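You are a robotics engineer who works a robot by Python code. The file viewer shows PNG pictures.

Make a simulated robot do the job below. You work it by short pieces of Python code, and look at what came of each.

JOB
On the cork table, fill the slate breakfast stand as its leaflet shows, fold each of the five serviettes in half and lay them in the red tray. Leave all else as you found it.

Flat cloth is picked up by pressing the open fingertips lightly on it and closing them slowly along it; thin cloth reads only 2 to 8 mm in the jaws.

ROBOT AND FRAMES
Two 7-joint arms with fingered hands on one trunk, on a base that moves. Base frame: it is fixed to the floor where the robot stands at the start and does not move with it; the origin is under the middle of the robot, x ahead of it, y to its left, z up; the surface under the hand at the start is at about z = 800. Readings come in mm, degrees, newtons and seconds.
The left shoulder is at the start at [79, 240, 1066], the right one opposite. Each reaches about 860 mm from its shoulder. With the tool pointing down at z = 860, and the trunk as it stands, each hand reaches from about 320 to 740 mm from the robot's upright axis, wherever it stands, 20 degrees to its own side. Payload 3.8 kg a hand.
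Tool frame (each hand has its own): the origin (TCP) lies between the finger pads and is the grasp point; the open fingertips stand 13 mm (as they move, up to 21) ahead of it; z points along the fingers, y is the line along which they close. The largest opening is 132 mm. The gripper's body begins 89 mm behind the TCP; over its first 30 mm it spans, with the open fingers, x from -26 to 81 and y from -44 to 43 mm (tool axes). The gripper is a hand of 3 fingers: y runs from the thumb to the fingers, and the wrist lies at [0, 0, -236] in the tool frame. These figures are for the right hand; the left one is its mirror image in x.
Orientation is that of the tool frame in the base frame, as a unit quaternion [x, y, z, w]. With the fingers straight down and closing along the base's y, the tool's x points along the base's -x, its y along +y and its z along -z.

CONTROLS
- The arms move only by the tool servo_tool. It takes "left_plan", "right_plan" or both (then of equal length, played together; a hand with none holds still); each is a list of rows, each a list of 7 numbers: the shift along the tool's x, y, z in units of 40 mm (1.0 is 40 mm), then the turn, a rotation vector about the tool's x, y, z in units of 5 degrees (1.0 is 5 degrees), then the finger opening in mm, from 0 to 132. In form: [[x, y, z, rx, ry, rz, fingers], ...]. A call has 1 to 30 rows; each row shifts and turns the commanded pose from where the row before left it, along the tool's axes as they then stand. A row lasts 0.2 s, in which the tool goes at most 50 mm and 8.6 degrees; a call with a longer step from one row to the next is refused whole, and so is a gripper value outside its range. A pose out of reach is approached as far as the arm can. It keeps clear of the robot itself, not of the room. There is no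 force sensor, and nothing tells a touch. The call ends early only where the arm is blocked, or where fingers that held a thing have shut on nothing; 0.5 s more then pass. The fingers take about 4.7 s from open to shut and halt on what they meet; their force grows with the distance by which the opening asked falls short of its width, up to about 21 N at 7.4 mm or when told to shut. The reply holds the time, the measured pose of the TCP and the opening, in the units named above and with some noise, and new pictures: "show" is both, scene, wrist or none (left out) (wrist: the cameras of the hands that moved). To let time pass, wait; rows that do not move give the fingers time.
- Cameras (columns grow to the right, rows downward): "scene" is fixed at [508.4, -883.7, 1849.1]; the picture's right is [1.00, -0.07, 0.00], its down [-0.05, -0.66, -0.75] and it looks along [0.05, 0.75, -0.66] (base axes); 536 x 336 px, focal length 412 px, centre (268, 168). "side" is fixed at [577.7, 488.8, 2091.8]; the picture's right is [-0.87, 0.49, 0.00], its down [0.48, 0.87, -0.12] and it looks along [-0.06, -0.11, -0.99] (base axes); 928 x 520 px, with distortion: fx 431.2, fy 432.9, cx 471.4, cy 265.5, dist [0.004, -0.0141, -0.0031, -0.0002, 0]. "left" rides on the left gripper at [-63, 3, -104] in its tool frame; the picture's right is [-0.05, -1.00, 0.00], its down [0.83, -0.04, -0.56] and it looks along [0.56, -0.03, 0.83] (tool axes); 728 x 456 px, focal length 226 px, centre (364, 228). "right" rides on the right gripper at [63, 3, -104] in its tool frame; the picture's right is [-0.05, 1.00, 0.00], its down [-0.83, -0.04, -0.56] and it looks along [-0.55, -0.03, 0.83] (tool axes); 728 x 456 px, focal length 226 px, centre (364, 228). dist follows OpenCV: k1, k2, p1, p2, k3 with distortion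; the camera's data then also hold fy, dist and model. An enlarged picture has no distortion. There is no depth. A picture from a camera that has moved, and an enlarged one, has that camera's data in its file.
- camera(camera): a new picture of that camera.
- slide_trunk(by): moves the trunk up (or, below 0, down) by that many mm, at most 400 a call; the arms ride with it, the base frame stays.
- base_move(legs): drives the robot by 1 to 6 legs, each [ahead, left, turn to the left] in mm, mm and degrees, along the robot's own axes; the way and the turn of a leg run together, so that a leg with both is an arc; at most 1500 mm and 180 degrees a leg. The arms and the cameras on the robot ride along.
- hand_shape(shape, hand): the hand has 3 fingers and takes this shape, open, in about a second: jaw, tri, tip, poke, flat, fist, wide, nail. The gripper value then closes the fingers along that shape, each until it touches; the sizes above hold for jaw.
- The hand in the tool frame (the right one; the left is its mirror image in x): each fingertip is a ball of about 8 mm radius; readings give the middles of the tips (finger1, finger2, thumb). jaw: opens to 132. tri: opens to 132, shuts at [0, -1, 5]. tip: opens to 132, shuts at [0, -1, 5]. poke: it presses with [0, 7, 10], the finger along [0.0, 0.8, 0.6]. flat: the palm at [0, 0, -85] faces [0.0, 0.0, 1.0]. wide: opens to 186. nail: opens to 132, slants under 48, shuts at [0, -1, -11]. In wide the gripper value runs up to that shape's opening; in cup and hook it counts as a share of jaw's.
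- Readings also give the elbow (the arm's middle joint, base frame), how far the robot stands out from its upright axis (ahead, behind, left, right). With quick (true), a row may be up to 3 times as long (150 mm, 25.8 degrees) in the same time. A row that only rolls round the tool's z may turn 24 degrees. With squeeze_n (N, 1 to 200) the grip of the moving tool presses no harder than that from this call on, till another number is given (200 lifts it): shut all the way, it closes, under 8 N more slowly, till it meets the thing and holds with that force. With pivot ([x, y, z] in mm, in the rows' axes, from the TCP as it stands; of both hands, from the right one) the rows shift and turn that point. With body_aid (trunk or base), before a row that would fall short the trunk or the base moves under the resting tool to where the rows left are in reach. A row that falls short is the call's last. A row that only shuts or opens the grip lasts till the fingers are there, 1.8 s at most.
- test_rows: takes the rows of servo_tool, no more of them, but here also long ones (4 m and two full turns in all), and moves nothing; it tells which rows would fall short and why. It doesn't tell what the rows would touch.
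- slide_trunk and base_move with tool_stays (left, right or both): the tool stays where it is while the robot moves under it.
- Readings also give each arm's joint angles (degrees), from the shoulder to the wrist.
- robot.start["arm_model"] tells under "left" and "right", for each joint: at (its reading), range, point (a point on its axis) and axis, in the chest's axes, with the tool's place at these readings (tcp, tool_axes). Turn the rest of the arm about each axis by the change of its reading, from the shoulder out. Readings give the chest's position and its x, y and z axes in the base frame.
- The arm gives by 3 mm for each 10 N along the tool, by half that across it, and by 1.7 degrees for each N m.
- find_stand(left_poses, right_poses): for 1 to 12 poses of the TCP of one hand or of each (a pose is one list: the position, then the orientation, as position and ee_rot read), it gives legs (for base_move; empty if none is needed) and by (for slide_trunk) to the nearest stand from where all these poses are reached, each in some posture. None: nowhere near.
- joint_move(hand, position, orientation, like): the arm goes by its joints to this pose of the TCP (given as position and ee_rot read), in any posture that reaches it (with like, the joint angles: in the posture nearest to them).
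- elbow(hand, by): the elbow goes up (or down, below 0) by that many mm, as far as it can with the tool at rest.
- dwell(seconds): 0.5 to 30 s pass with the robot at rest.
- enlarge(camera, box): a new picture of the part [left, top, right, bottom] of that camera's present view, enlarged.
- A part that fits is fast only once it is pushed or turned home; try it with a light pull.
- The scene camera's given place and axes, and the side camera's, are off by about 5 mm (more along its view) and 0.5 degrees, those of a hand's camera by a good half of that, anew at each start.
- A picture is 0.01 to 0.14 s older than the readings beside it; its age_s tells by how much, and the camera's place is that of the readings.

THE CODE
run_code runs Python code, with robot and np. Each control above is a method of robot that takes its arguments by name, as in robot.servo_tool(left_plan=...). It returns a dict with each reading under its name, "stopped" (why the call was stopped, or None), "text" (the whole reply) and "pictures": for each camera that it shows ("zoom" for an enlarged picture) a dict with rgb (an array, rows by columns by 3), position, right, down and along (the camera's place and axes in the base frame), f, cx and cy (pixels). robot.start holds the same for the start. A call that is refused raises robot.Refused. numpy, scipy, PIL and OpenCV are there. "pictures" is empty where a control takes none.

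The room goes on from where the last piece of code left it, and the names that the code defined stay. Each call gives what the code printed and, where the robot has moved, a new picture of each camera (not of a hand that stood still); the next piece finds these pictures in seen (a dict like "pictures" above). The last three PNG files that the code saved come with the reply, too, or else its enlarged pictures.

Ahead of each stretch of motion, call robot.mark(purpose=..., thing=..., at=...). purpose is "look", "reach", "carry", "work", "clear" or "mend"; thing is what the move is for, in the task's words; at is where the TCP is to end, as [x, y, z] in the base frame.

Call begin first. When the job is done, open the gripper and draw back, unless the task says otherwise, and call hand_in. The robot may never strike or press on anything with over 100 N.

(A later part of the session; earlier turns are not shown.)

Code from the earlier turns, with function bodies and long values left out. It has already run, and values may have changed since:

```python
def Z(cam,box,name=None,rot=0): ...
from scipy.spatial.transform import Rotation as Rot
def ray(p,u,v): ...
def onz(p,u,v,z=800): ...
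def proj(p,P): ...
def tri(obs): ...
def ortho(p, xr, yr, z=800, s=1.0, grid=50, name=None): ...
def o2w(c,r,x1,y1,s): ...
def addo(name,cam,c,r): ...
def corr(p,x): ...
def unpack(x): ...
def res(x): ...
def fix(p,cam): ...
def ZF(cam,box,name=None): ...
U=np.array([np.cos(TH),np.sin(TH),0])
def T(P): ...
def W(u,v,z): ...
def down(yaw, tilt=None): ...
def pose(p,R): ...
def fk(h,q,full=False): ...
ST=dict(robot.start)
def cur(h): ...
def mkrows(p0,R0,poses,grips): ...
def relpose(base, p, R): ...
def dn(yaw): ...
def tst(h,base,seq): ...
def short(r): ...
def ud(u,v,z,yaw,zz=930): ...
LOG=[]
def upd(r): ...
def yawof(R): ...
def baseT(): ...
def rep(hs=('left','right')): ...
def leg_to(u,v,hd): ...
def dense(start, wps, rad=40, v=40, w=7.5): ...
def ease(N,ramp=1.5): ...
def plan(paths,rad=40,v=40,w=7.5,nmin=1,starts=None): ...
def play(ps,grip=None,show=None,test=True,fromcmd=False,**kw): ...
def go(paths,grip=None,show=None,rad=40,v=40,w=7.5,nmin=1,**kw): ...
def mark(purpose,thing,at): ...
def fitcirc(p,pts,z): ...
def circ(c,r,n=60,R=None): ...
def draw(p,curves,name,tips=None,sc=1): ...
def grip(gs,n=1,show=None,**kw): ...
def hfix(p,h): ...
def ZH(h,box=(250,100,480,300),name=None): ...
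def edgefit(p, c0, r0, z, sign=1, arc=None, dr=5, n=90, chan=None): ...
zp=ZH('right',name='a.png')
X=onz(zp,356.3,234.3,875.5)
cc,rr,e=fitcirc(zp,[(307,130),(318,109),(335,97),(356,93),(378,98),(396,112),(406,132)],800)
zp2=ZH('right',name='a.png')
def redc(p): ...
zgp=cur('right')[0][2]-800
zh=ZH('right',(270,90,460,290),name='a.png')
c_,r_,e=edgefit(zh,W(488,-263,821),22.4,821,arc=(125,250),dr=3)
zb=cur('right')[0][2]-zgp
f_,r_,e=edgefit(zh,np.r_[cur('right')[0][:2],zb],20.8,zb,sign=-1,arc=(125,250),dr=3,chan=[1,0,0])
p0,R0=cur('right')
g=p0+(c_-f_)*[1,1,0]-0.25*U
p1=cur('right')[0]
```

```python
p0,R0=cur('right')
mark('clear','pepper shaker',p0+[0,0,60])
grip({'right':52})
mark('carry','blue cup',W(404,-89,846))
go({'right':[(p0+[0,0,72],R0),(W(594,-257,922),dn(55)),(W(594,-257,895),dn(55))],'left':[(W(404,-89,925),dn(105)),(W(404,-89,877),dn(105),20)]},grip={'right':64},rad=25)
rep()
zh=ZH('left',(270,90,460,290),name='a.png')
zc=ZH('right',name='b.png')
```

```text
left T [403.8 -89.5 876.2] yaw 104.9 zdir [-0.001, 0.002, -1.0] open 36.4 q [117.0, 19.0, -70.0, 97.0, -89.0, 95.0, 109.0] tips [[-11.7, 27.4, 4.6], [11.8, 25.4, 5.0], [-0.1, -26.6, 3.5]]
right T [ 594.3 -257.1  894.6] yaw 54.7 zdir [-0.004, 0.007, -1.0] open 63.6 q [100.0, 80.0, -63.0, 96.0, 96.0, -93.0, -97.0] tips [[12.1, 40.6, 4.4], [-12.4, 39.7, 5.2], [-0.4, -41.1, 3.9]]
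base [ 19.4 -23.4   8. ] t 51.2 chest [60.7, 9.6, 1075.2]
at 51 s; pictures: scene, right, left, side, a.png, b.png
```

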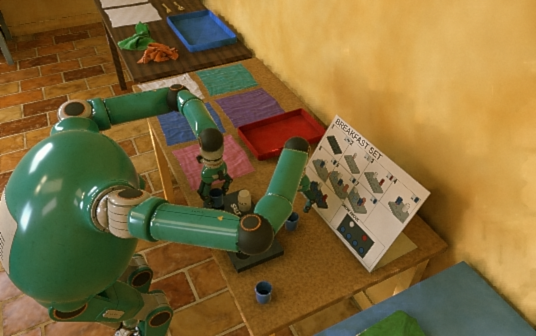

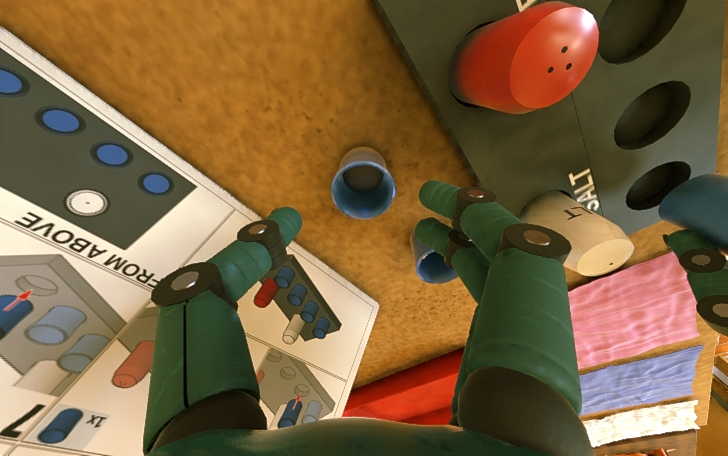

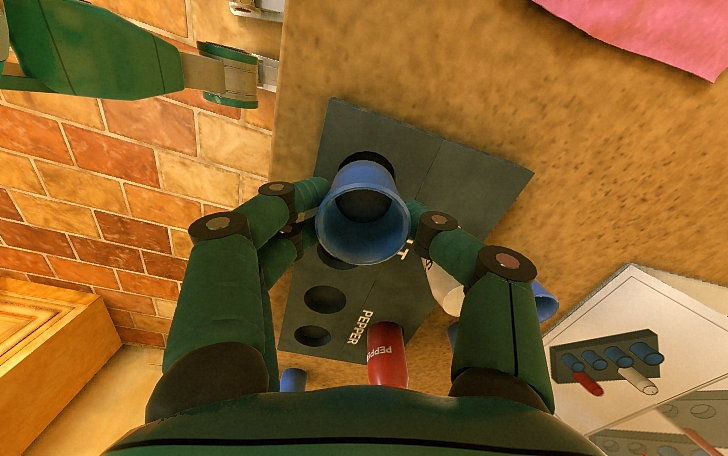

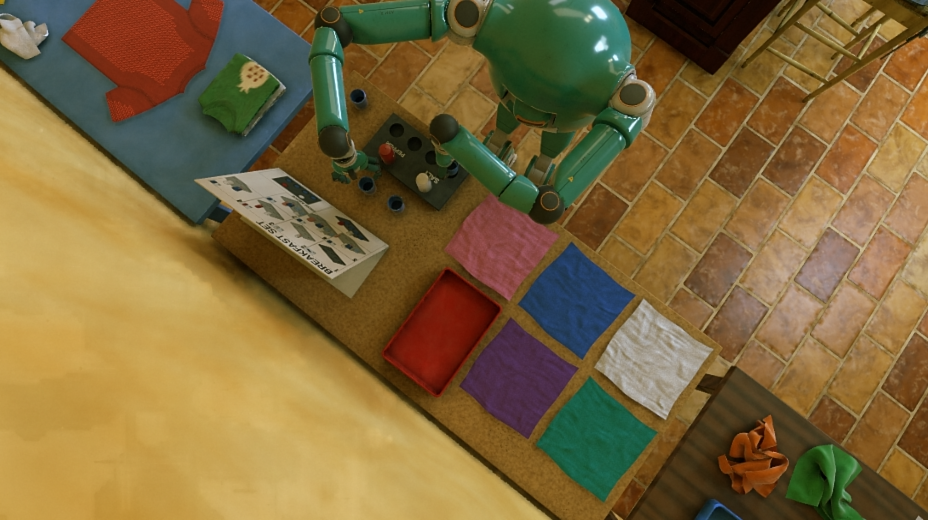

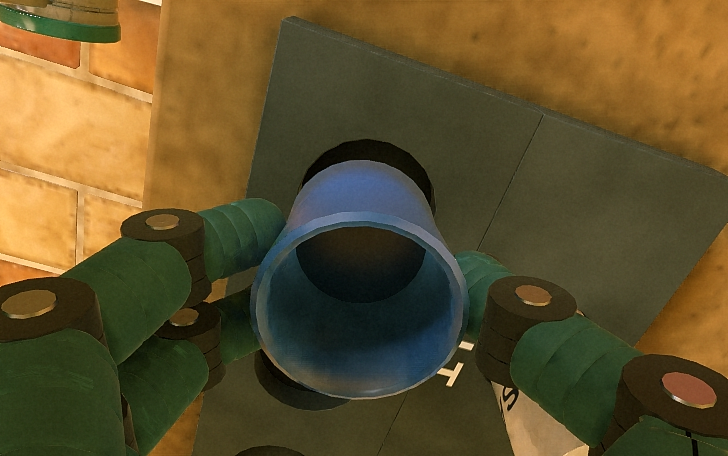

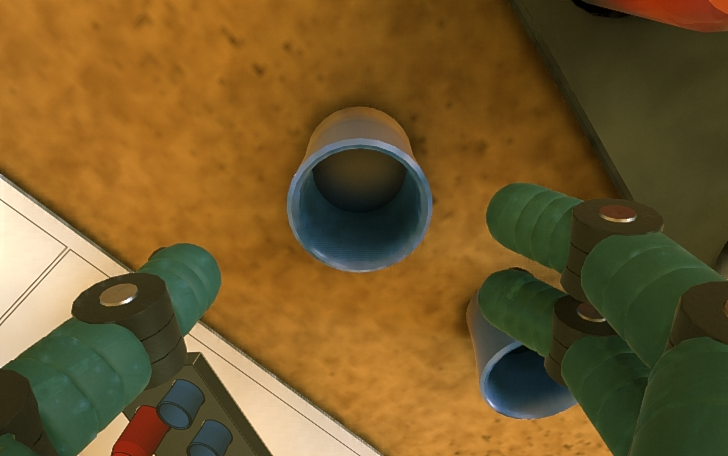

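```python
for z in (819,821,823):
    c_,r_,e=edgefit(zh,W(404,-89,z),22.4,z,arc=(45,165),dr=3);print('hole',T(c_),r_,e)
for dz in (33,35,37):
    zb=cur('left')[0][2]-dz
    f_,r_,e=edgefit(zh,np.r_[cur('left')[0][:2],zb],20.5,zb,sign=-1,arc=(50,160),dr=3,chan=[0,0,1]);print('foot',T(f_),r_,e)
rimc=[(287,205),(360,138),(432,205),(360,272),(307,159),(413,160),(308,252),(411,252)]
for z in (846,848,850):
    c,rr,e=fitcirc(zc,rimc,z);print(T(c),rr,e)
c,rr,e=fitcirc(zc,[(309,143),(320,123),(338,111),(360,106),(382,111),(400,124),(410,143)],800);print(T(c),rr,e)
```

```text
hole [404.2 -99.5 819. ] 29.470712723944644 0.32424347845180534
hole [405.5 -91.7 821. ] 22.338116329714904 0.0960109519776644
hole [405.3 -91.  823. ] 22.050773511497297 0.0893297421753072
foot [403.4 -90.  843.2] 20.599433100123154 0.007407661962400169
foot [403.7 -90.9 841.2] 20.90590008013703 0.005056198952054558
foot [403.9 -91.7 839.2] 21.19774018609209 0.006466824590464881
[ 596.2 -250.5  846. ] 23.294018762135163 0.03581958460375631
[ 595.6 -251.2  848. ] 22.98875564692659 0.035350176637163305
[ 595.1 -251.9  850. ] 22.683492531731627 0.034880768670543336
[ 595.9 -250.5  800. ] 20.846203424755437 0.08688525281431715
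at 51 s; pictures: none, as the robot has not moved
```

```python
p0,R0=cur('left');g=p0+W(1.8,-0.8,0);g[2]=835+24.5
gr=W(596,-250.7,836)
mark('carry','blue cup',np.r_[g[:2],845])
go({'left':[(g,dn(105),8)],'right':[(gr+[0,0,30],dn(55),20),(gr,dn(55),20)]},grip={'right':56},rad=15)
print(T(cur('left')[0]),T(g))
g[2]=835+9.5
go({'left':[(g,dn(105))]},v=6)
rep();print(T(g))
zi=ZH('left',(270,90,460,290),name='a.png')
```

```text
[405.6 -90.1 859.6] [405.6 -90.3 859.5]
left T [405.9 -90.  844.8] yaw 105.3 zdir [0.001, -0.002, -1.0] open 36.8 q [114.0, 19.0, -72.0, 97.0, -92.0, 92.0, 109.0] tips [[-11.7, 27.4, 4.6], [11.8, 25.4, 5.0], [-0.1, -26.6, 3.5]]
right T [ 596.1 -251.   836.5] yaw 55.2 zdir [0.001, -0.004, -1.0] open 56.2 q [95.0, 77.0, -66.0, 96.0, 92.0, -87.0, -96.0] tips [[11.5, 36.8, 4.8], [-12.0, 35.9, 5.1], [-0.5, -36.6, 3.8]]
base [ 19.4 -23.4   8. ] t 53.8 chest [60.7, 9.6, 1075.7]
[405.6 -90.3 844.5]
at 54 s; pictures: scene, right, left, side, a.png
```

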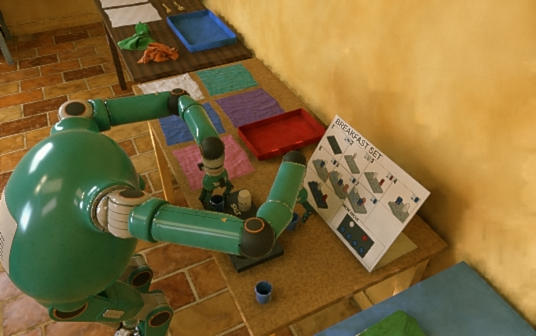

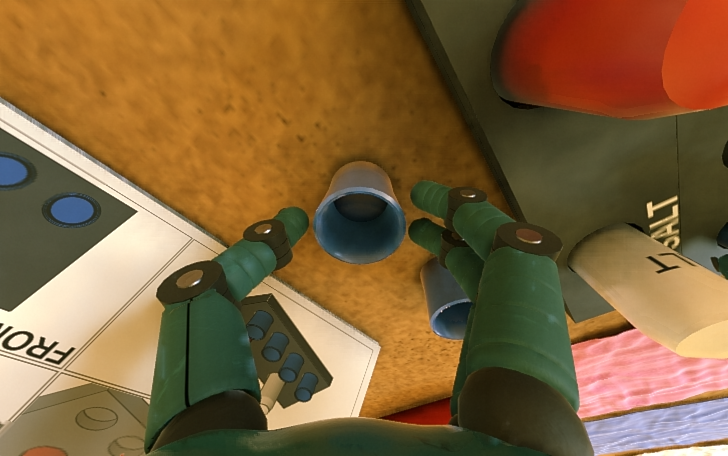

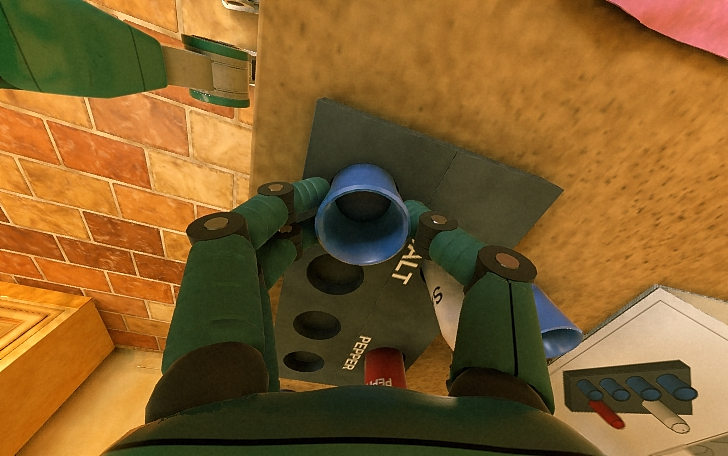

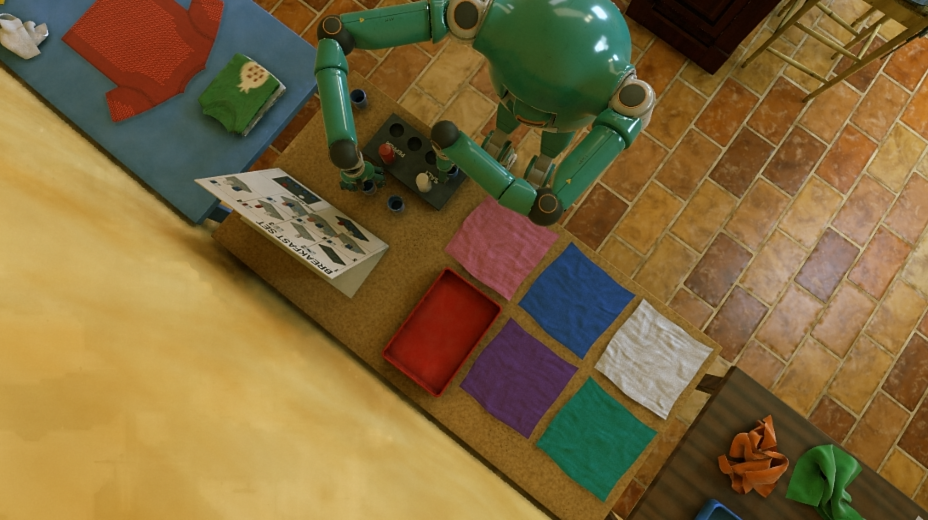

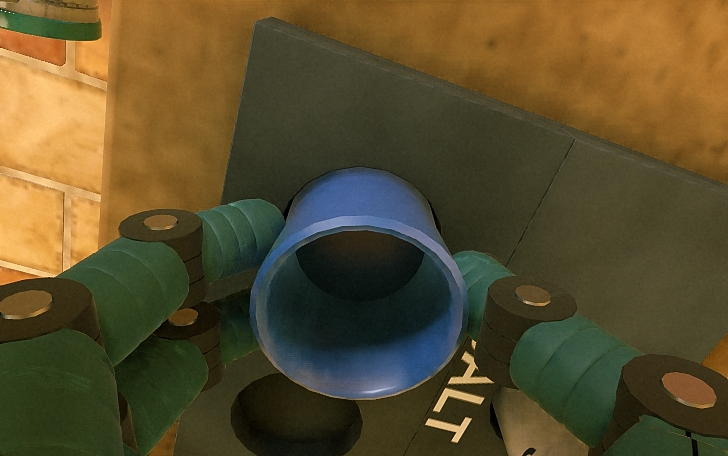

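```python
mark('reach','blue cup',cur('right')[0])
grip({'left':54,'right':33},squeeze_n=10);print(ST['right_opening'],ST['left_opening'])
assert ST['right_opening']>34.5
zgc=cur('right')[0][2]-800
pl,Rl=cur('left');p0,R0=cur('right')
mark('carry','blue cup',W(405,-159,846))
go({'left':[(pl+[0,0,80],Rl),(W(450,260,935),dn(10))],'right':[(p0+[0,0,108],R0),(W(405,-159,944),dn(72)),(W(405,-159,878),dn(72),22)]},rad=28)
rep()
def holefoot(h,u,v,zg,chan=[0,0,1],name='a.png'):
    zh=ZH(h,(270,90,460,290),name=name);p,R=cur(h)
    a0=yawof(R)+(180 if h=='right' else 0)
    c_,r_,e=edgefit(zh,W(u,v,821),22.4,821,arc=(a0-55,a0+55),dr=2.5);print('hole',T(c_),round(r_,2),round(e,2))
    zb=p[2]-zg
    f_,r2,e2=edgefit(zh,np.r_[p[:2],zb],20.9,zb,sign=-1,arc=(a0-50,a0+50),dr=2.5,chan=chan);print('foot',T(f_),round(r2,2),round(e2,2))
    return (c_-f_)*[1,1,0],abs(r_-22.35)<.5 and abs(r2-20.9)<.5
d,ok=holefoot('right',405,-159,zgc);print(T(d),ok)
```

```text
39.6 53.2
left T [450.2 259.8 935.3] yaw 10.0 zdir [0.002, -0.0, -1.0] open 53.4 q [102.0, 75.0, -55.0, 114.0, -80.0, 101.0, -24.0] tips [[-12.2, 33.9, 5.1], [11.9, 35.1, 5.1], [-0.7, -35.8, 4.4]]
right T [ 404.8 -158.6  877.3] yaw 72.0 zdir [0.003, 0.003, -1.0] open 39.6 q [101.0, 79.0, -63.0, 138.0, 98.0, -89.0, -72.0] tips [[12.4, 27.1, 5.1], [-12.2, 27.1, 5.1], [-0.3, -28.6, 3.7]]
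base [ 19.4 -23.4   8. ] t 58.9 chest [60.9, 9.7, 1074.7]
hole [ 404.  -156.8  821. ] 22.6 0.1
foot [ 403.9 -157.1  841. ] 21.02 0.02
[ 0.1  0.3 -0. ] True
at 59 s; pictures: scene, right, left, side, a.png
```

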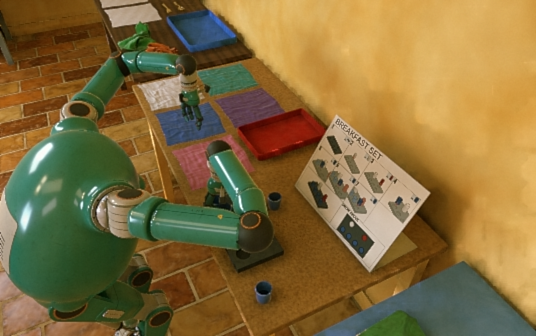

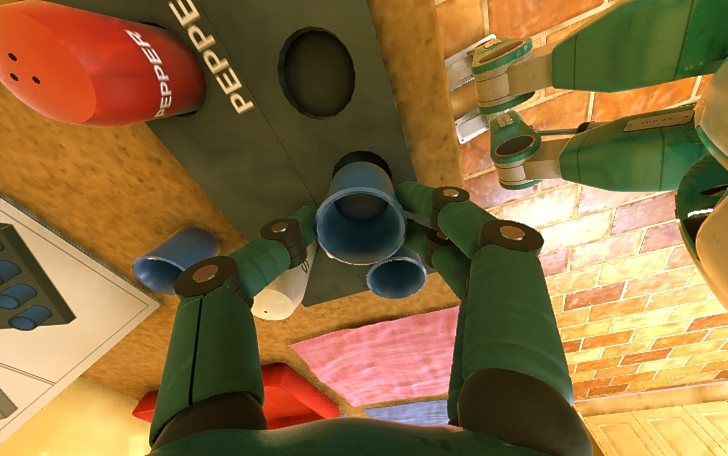

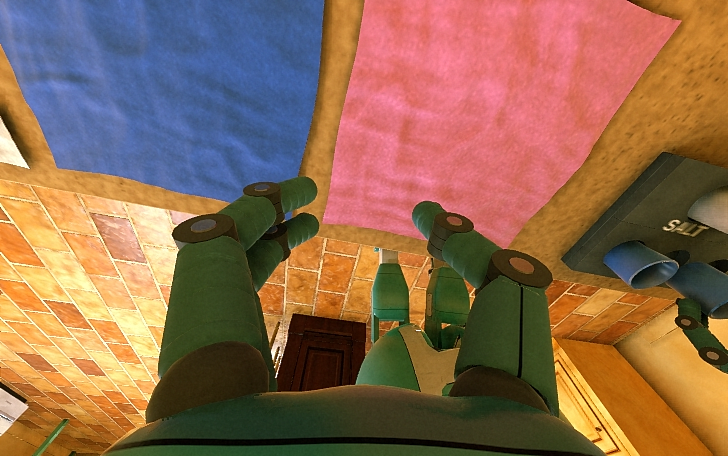

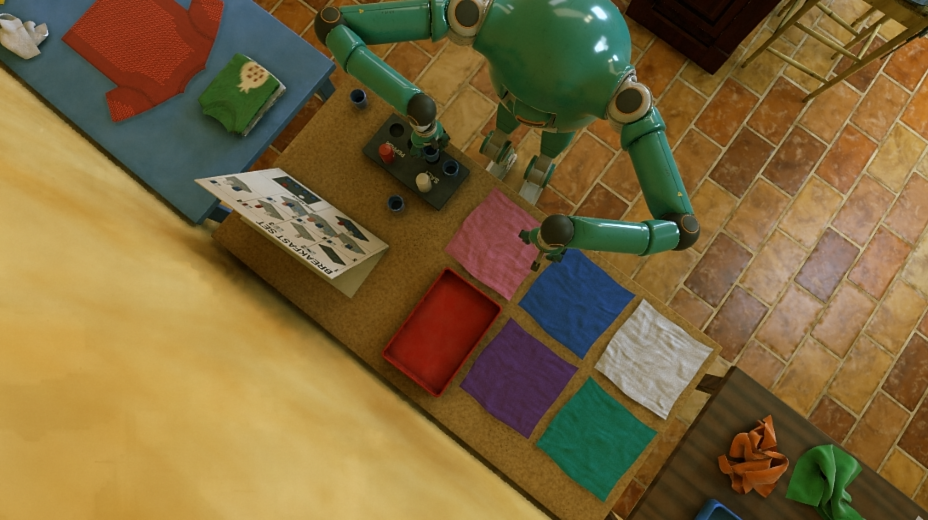

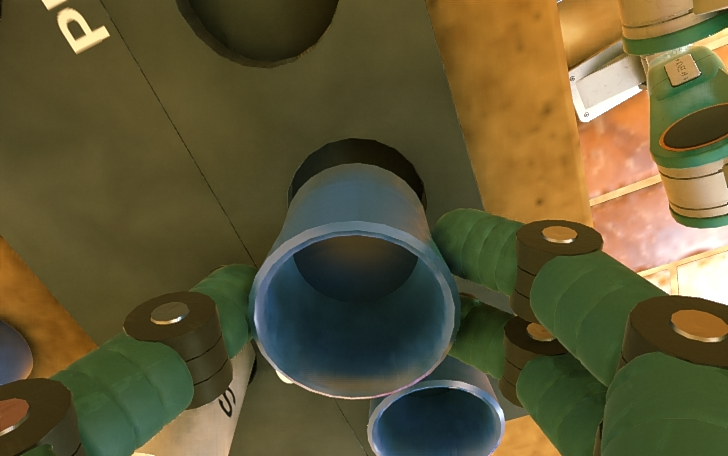

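```python
def seat(h,d,zg,yaw):
    p0,R0=cur(h);g=p0+d;g[2]=800+zg+9.5
    go({h:[(g+[0,0,16],dn(yaw),10),(g,dn(yaw),6)]},rad=5)
    p=cur(h)[0];print('seat',T(p),T(g));return p[2]-g[2]<3.5
ok=seat('right',d,zgc,72)
zi=ZH('right',(270,90,460,290),name='a.png')
assert ok
p0,R0=cur('right')
mark('clear','blue cup',p0+[0,0,80])
grip({'right':54})
mark('reach','blue cup',W(587,-150,836))
go({'right':[(p0+[0,0,85],R0),(W(587,-150,930),dn(35)),(W(587,-150,897),dn(35),25)]},grip={'right':62},rad=25)
rep(['right'])
zc=ZH('right',name='b.png')
def cupfit(zc,u,v):
    c_,r_,e=edgefit(zc,W(u,v,846.5),23.3,846.5,sign=1,dr=6,chan=[1,0,-1]);print('rim',T(c_),round(r_,2),round(e,2));return c_,r_
c_,r_=cupfit(zc,587,-150)
_=draw(zc,[circ(c_,r_)],'b.png')
```

```text
seat [ 405.3 -157.9  846.7] [ 404.9 -158.3  845.8]
right T [ 587.5 -150.9  897.3] yaw 34.7 zdir [-0.002, -0.0, -1.0] open 61.2 q [105.0, 66.0, -66.0, 95.0, 94.0, -95.0, -63.0] tips [[12.0, 39.0, 5.1], [-11.9, 39.4, 5.4], [-0.7, -38.9, 3.7]]
base [ 19.4 -23.4   8. ] t 63.9 chest [60.0, 9.5, 1077.0]
rim [ 586.8 -148.4  846.5] 23.22 0.05
at 64 s; pictures: scene, right, side, a.png, b.png
```

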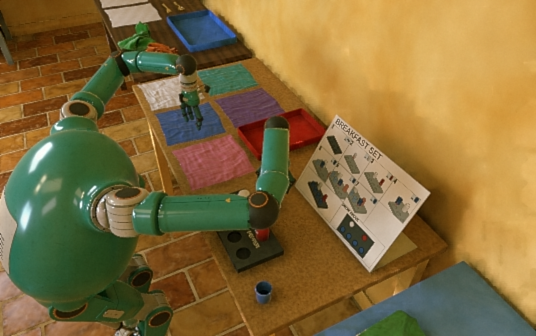

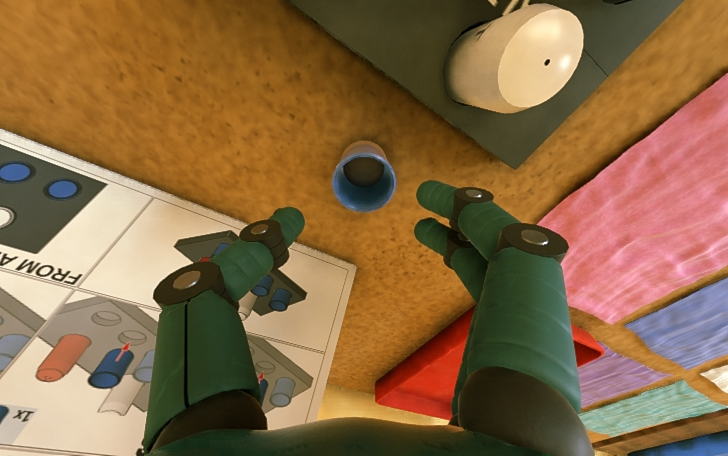

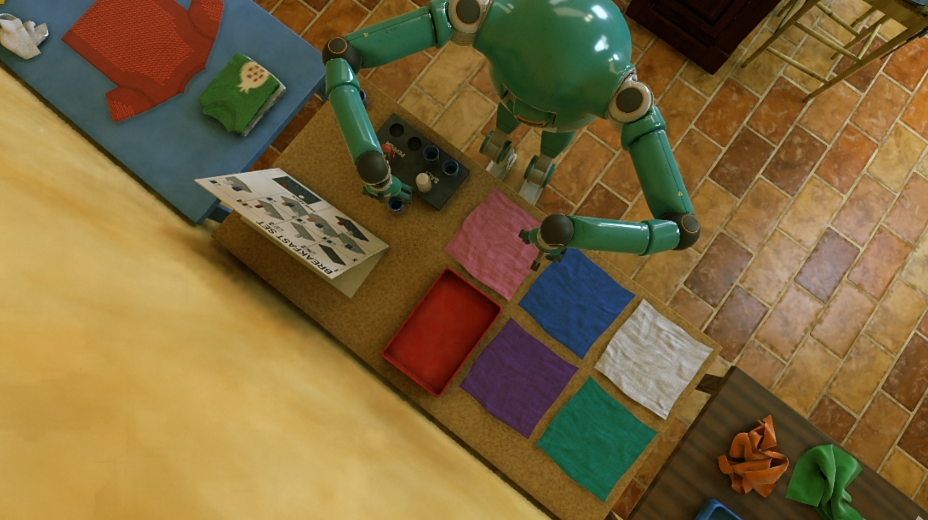

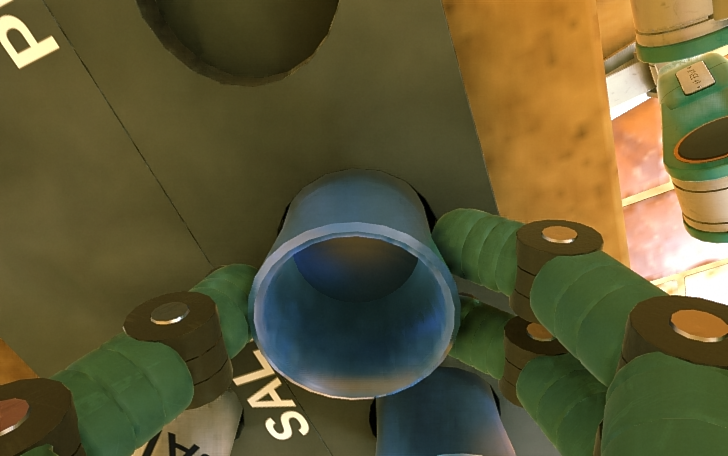

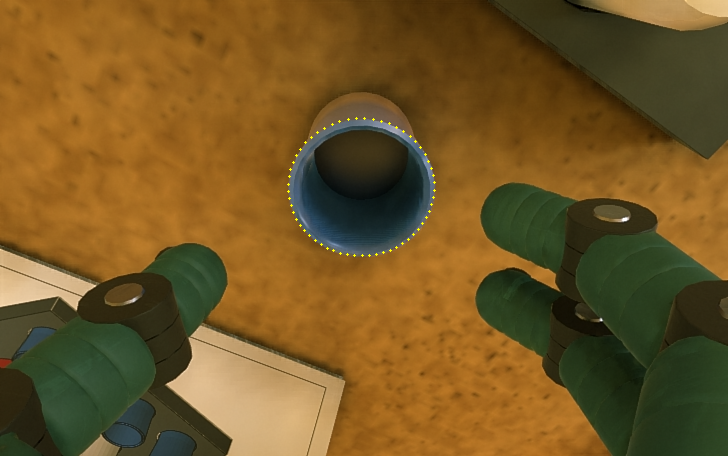

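```python
def takecup(c_,yaw):
    g=np.r_[c_[:2],836]
    go({'right':[(g+[0,0,35],dn(yaw)),(g,dn(yaw))]},grip={'right':56},v=20,rad=15)
    z2=ZH('right',name='b.png');t=T(g);c2,r2=cupfit(z2,t[0],t[1])
    assert np.linalg.norm((c2-g)[:2])<4 and abs(r2-23.2)<1
    grip({'right':33},squeeze_n=10);print('open',ST['right_opening']);assert ST['right_opening']>35
    return cur('right')[0][2]-800
zgc=takecup(c_,35)
p0,R0=cur('right')
mark('carry','blue cup',W(405,-228,846))
go({'right':[(p0+[0,0,108],R0),(W(405,-228,944),dn(106)),(W(405,-228,878),dn(106),22)]},rad=28)
rep(['right'])
d,ok=holefoot('right',405,-227,zgc);print(T(d),ok)
```

```text
rim [ 586.1 -147.9  846.5] 23.29 0.04
open 38.2
right T [ 404.9 -228.3  878. ] yaw 105.8 zdir [-0.002, -0.004, -1.0] open 37.8 q [94.0, 95.0, -59.0, 140.0, 100.0, -85.0, -119.0] tips [[12.2, 27.8, 5.8], [-11.8, 27.2, 5.0], [-0.8, -26.4, 4.0]]
base [ 19.4 -23.4   8. ] t 70.5 chest [60.5, 9.6, 1075.4]
hole [ 404. -226.  821.] 22.54 0.1
foot [ 403.3 -228.1  842.5] 21.09 0.01
[ 0.7  2.1 -0. ] True
at 71 s; pictures: scene, right, side, b.png, a.png
```

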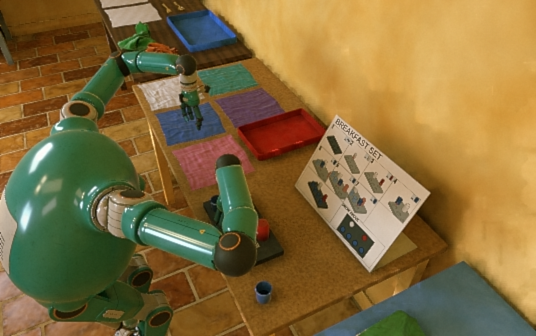

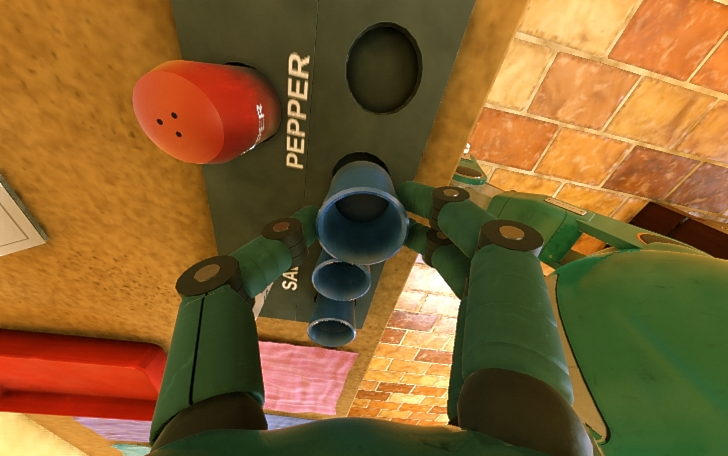

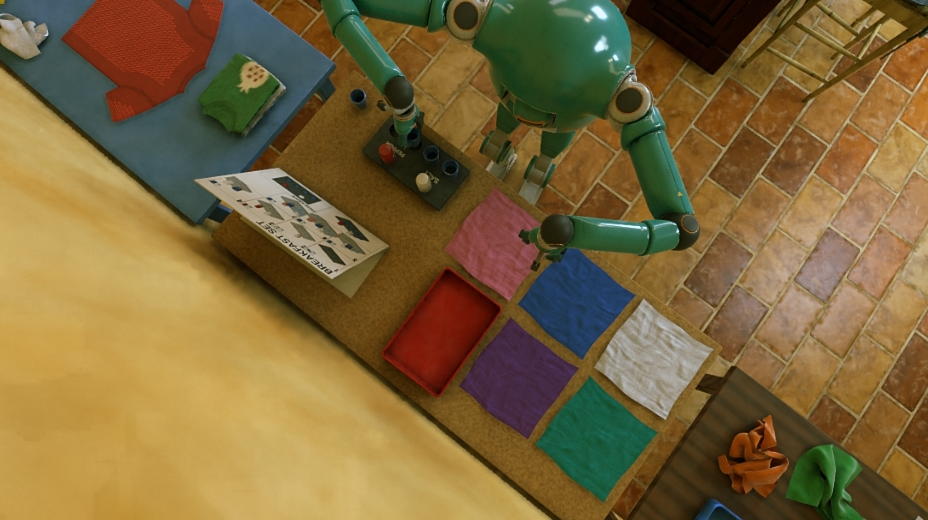

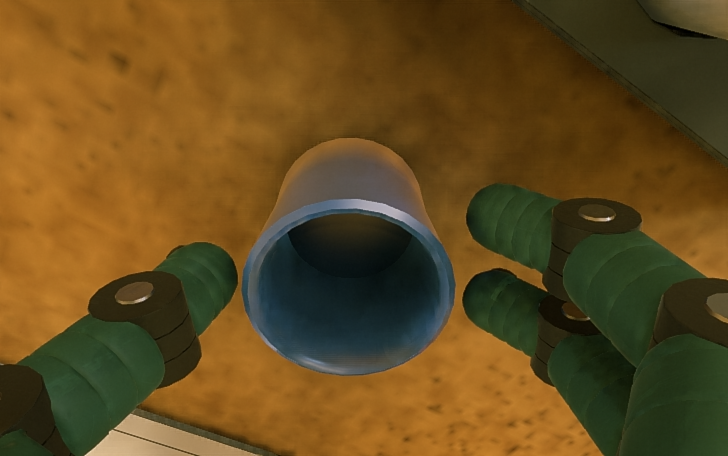

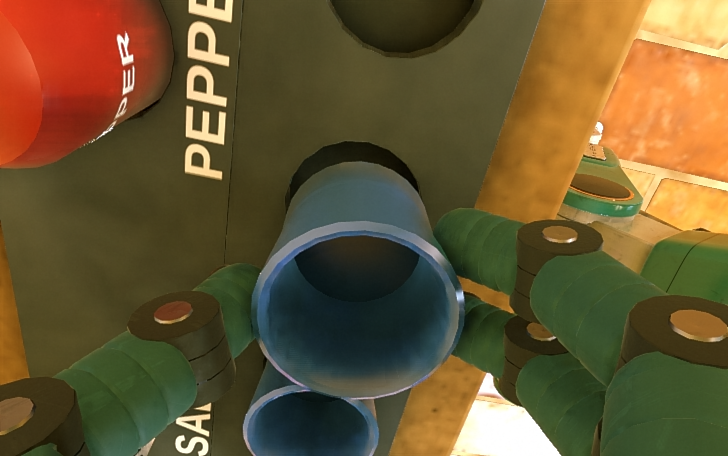

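```python
ok=seat('right',d*0.9,zgc,106)
zi=ZH('right',(270,90,460,290),name='a.png')
assert ok
p0,R0=cur('right')
mark('clear','blue cup',p0+[0,0,60])
grip({'right':54})
mark('reach','blue cup',W(400,-449,836))
go({'right':[(p0+[0,0,65],R0),(W(400,-449,905),dn(75)),(W(400,-449,893),dn(75),25)]},grip={'right':62},rad=25)
rep(['right'])
zc=ZH('right',name='b.png')
c_,r_=cupfit(zc,400,-449)
_=draw(zc,[circ(c_,r_)],'b.png')
```

```text
seat [ 405.8 -226.8  846.4] [ 405.6 -226.5  845. ]
right T [ 399.7 -449.6  893.8] yaw 74.8 zdir [0.003, -0.001, -1.0] open 61.2 q [87.0, 132.0, -72.0, 125.0, 110.0, -71.0, -142.0] tips [[12.4, 38.7, 5.2], [-11.9, 39.5, 5.1], [0.3, -40.1, 3.6]]
base [ 19.4 -23.4   8. ] t 75.2 chest [60.7, 9.8, 1073.7]
rim [ 401.8 -445.9  846.5] 22.99 0.06
at 75 s; pictures: scene, right, side, a.png, b.png
```

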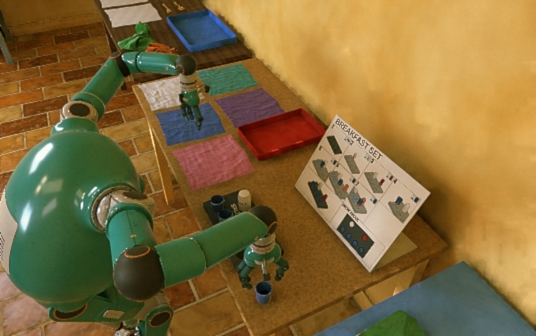

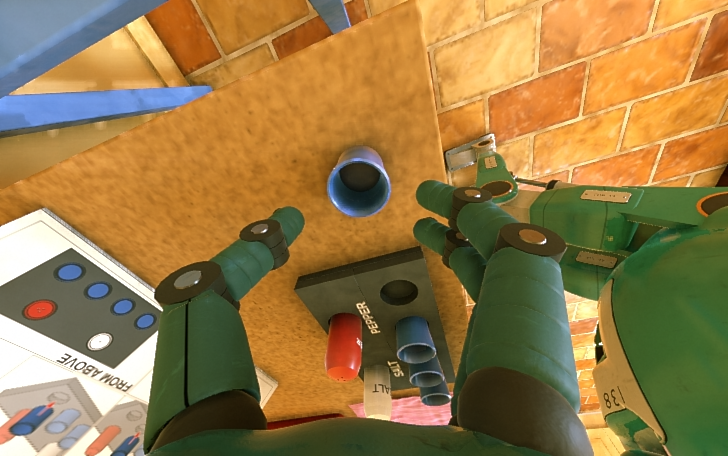

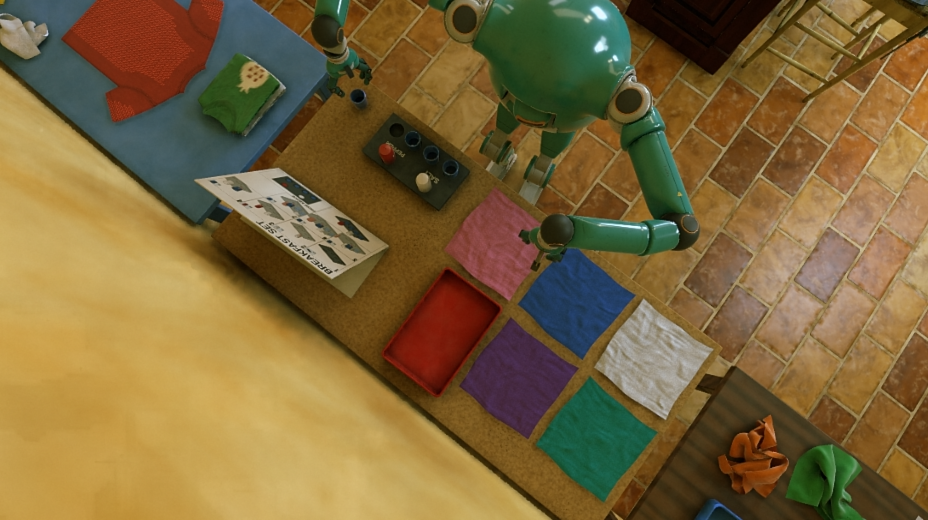

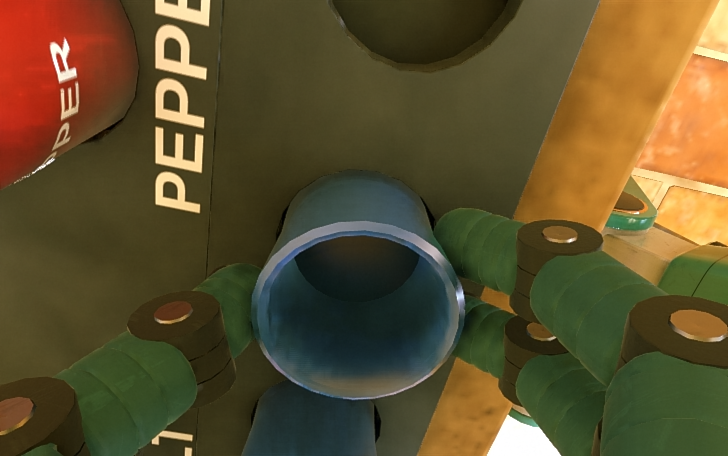

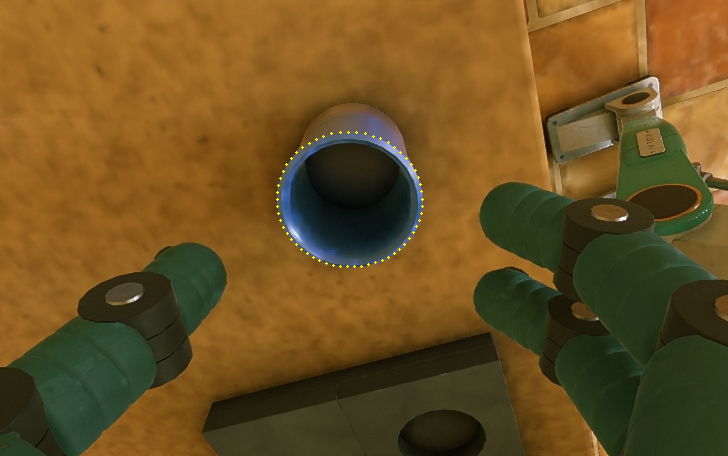

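```python
zgc=takecup(c_,75)
p0,R0=cur('right')
mark('carry','blue cup',W(405,-297,846))
go({'right':[(p0+[0,0,62],R0),(W(405,-297,898),dn(72)),(W(405,-297,879),dn(72),20)]},rad=22,v=32)
rep(['right'])
d,ok=holefoot('right',404,-296,zgc+1);print(T(d),ok)
```

```text
rim [ 401.5 -446.4  846.5] 22.99 0.11
open 38.4
right T [ 405.6 -296.   878.4] yaw 71.8 zdir [0.001, 0.003, -1.0] open 38.4 q [87.0, 110.0, -58.0, 138.0, 103.0, -78.0, -102.0] tips [[12.6, 27.1, 5.4], [-12.3, 25.5, 5.4], [-0.2, -27.5, 4.1]]
base [ 19.4 -23.4   8. ] t 80.2 chest [60.5, 9.7, 1074.7]
hole [ 404.9 -296.4  821. ] 22.06 0.1
foot [ 405.  -294.3  841.7] 21.11 0.0
[-0.1 -2.1 -0. ] True
at 80 s; pictures: scene, right, side, b.png, a.png
```

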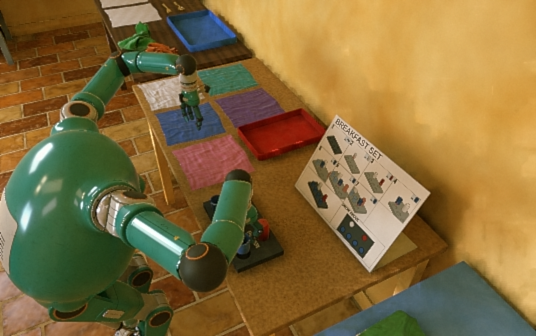

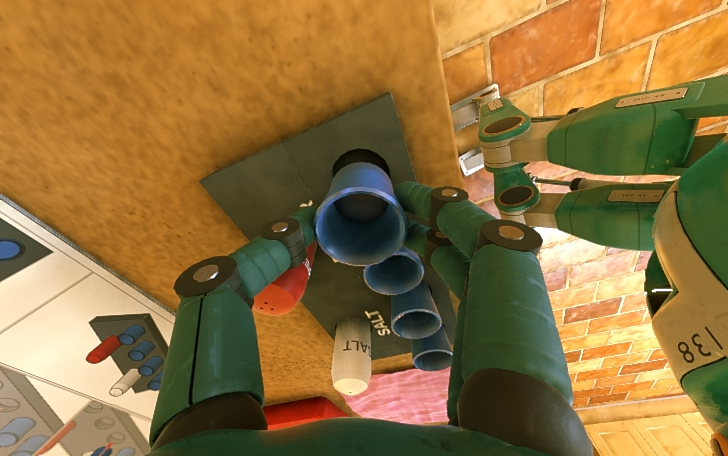

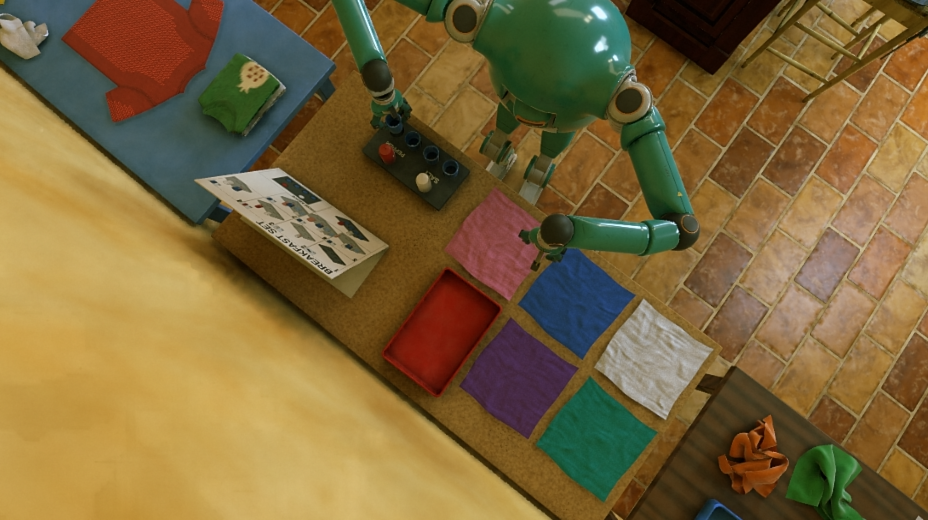

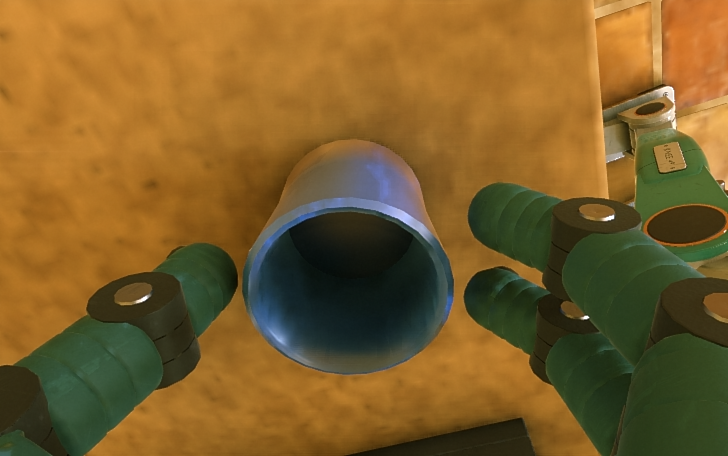

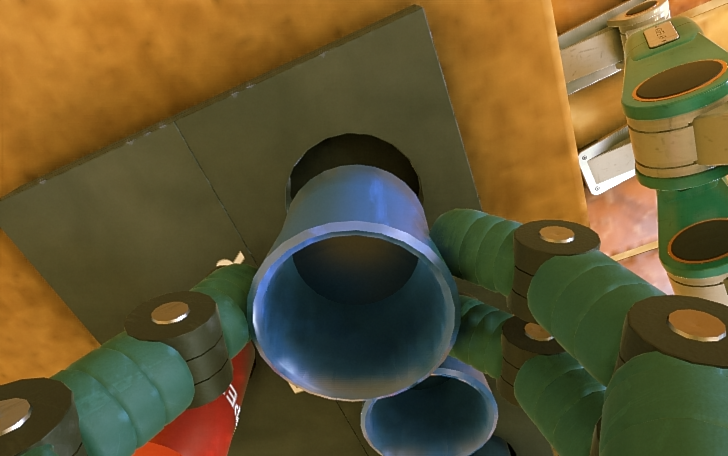

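```python
ok=seat('right',W(0.3,-1.1,0),zgc-1.5,72)
zi=ZH('right',(270,90,460,290),name='a.png')
def tst2(base,seqL,seqR,full=False):
    a=mkrows(*cur('left'),[relpose(base,p,R) for p,R in seqL],[30]*len(seqL));b=mkrows(*cur('right'),[relpose(base,p,R) for p,R in seqR],[30]*len(seqR))
    r=robot.test_rows(left_plan=a,right_plan=b);return r['text'] if full else short(r)
def two(base,pts,yaw=0):
    bx=W(base[0],base[1],0);Rb=Rot.from_euler('z',base[2]+22.5,degrees=True)
    L=[(bx+Rb.apply([450,280,960]),dn(yaw))]+[(W(ul,v,z),dn(yaw)) for ul,ur,v,z in pts]
    R=[(bx+Rb.apply([420,-200,960]),dn(yaw+20))]+[(W(ur,v,z),dn(yaw)) for ul,ur,v,z in pts]
    return tst2(base,L,R)
for b in [(30,250,-20),(50,280,-25)]: print(b,two(b,[(571,383,164,900),(571,383,164,812),(571,383,164,980)]))
for b in [(170,300,-25),(185,300,-25),(185,270,-25),(185,300,-32),(200,280,-25)]:
    print(b,two(b,[(800,612,280,985),(880,692,270,965),(880,692,200,890),(880,692,125,825),(880,692,125,900)]))
```

```text
seat [ 406.1 -297.4  845.6] [ 405.9 -297.1  843.7]
(30, 250, -20) every row is in reach
(50, 280, -25) every row is in reach
(170, 300, -25) left hand would fall short: row 5, 6 (row 5: the arm is stretched; short by 33.0 mm and 0.0 degrees; no clear posture reaches the last pose from here; it does with the base 100.0 mm ahead and 0.0 to the left; it does with the tool turned by [25.0, -17.0, 0.0] 
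(185, 300, -25) left hand would fall short: row 6 (row 6: the arm is stretched; short by 28.0 mm and 0.0 degrees; the last pose is in reach with the trunk moved by -50.0 mm; with body_aid the robot looks for a place from which the rows are in reach)
(185, 270, -25) every row is in reach
(185, 300, -32) every row is in reach
(200, 280, -25) every row is in reach
at 82 s; pictures: scene, right, side, a.png
```

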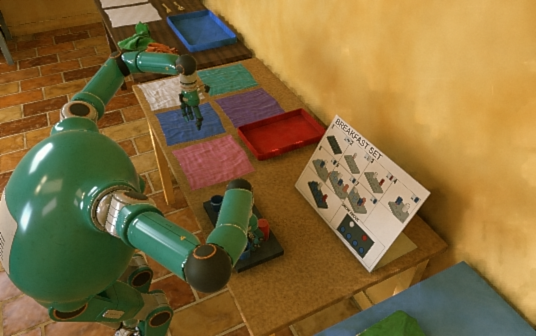

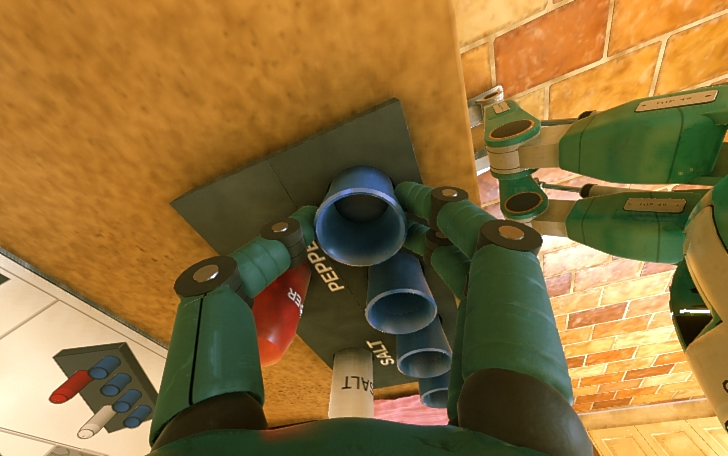

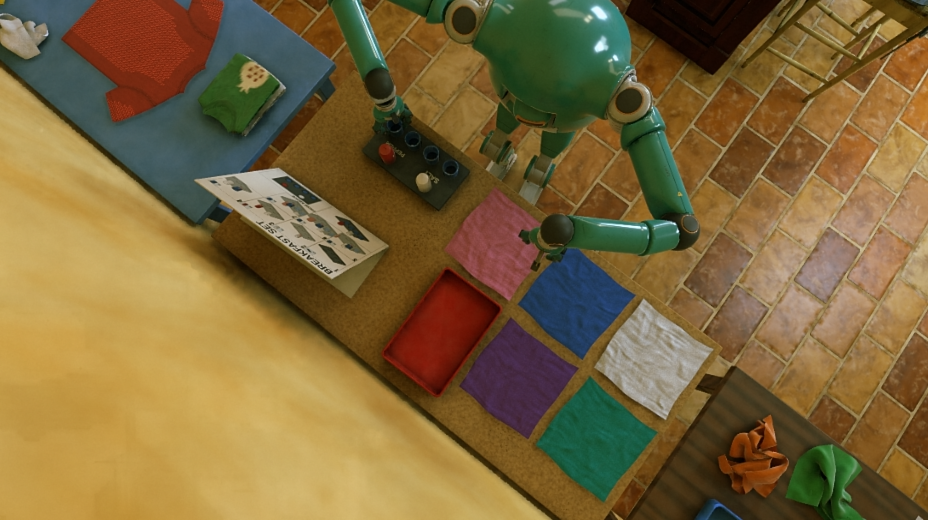

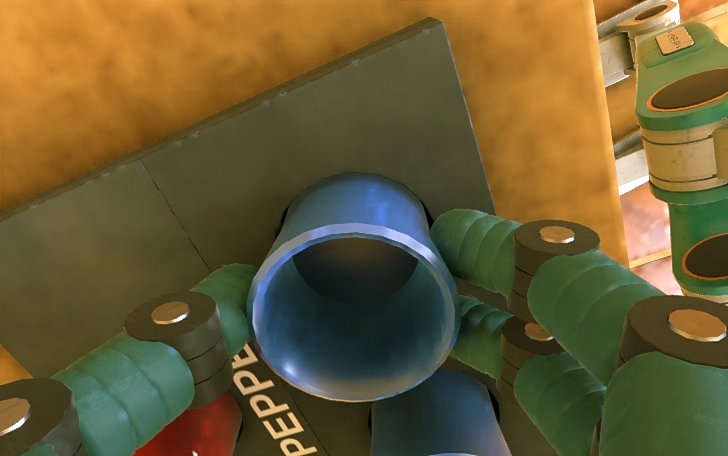

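```python
for l in LOG:
    if 34<l['time']<37: print(l['time'],T(l['right_position']),l['right_opening'])
zpk=ZF('side',[425,170,585,320],None)
_=ortho(zpk,(180,580),(140,540),802,2,50,'a.png')
p0,R0=cur('right')
mark('clear','blue cup',p0+[0,0,90])
grip({'right':54});print(T(cur('right')[0]))
SP=(30,290,-25)
pl,Rl=relpose(SP,W(571,166,915),dn(0)); pr,Rr=relpose(SP,W(383,166,915),dn(0))
print(T(pl),T(pr))
mark('reach','pink serviette',W(383,166,813))
go({'left':[(pl,Rl)],'right':[(p0+[0,0,85],R0),(pr,Rr)]},grip={'left':44,'right':[54]*4+[44]},rad=35)
r=upd(robot.base_move(legs=[leg_to(*SP)]));rep()
```

```text
34.9 [ 487.8 -122.1  853.9] 36.8
36.2 [ 487.5 -122.3  851.4] 52.2
[ 405.9 -297.4  843.4]
[540.7 167.2 915. ] [383.   64.8 915. ]
left T [569.2 166.  914.9] yaw -0.4 zdir [-0.002, -0.002, -1.0] open 43.6 q [109.0, 52.0, -61.0, 91.0, -88.0, 101.0, -2.0] tips [[-12.0, 30.2, 4.5], [12.0, 29.7, 4.8], [0.3, -31.7, 3.3]]
right T [379.7 166.4 916. ] yaw 0.3 zdir [0.002, 0.002, -1.0] open 44.0 q [119.0, 36.0, -68.0, 113.0, 99.0, -95.0, -12.0] tips [[12.0, 29.9, 5.0], [-12.0, 30.6, 5.2], [0.1, -30.9, 4.0]]
base [ 30.5 295.3 -25.1] t 89.4 chest [-43.4, 280.0, 1074.2]
at 89 s; pictures: scene, right, left, side, a.png
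```

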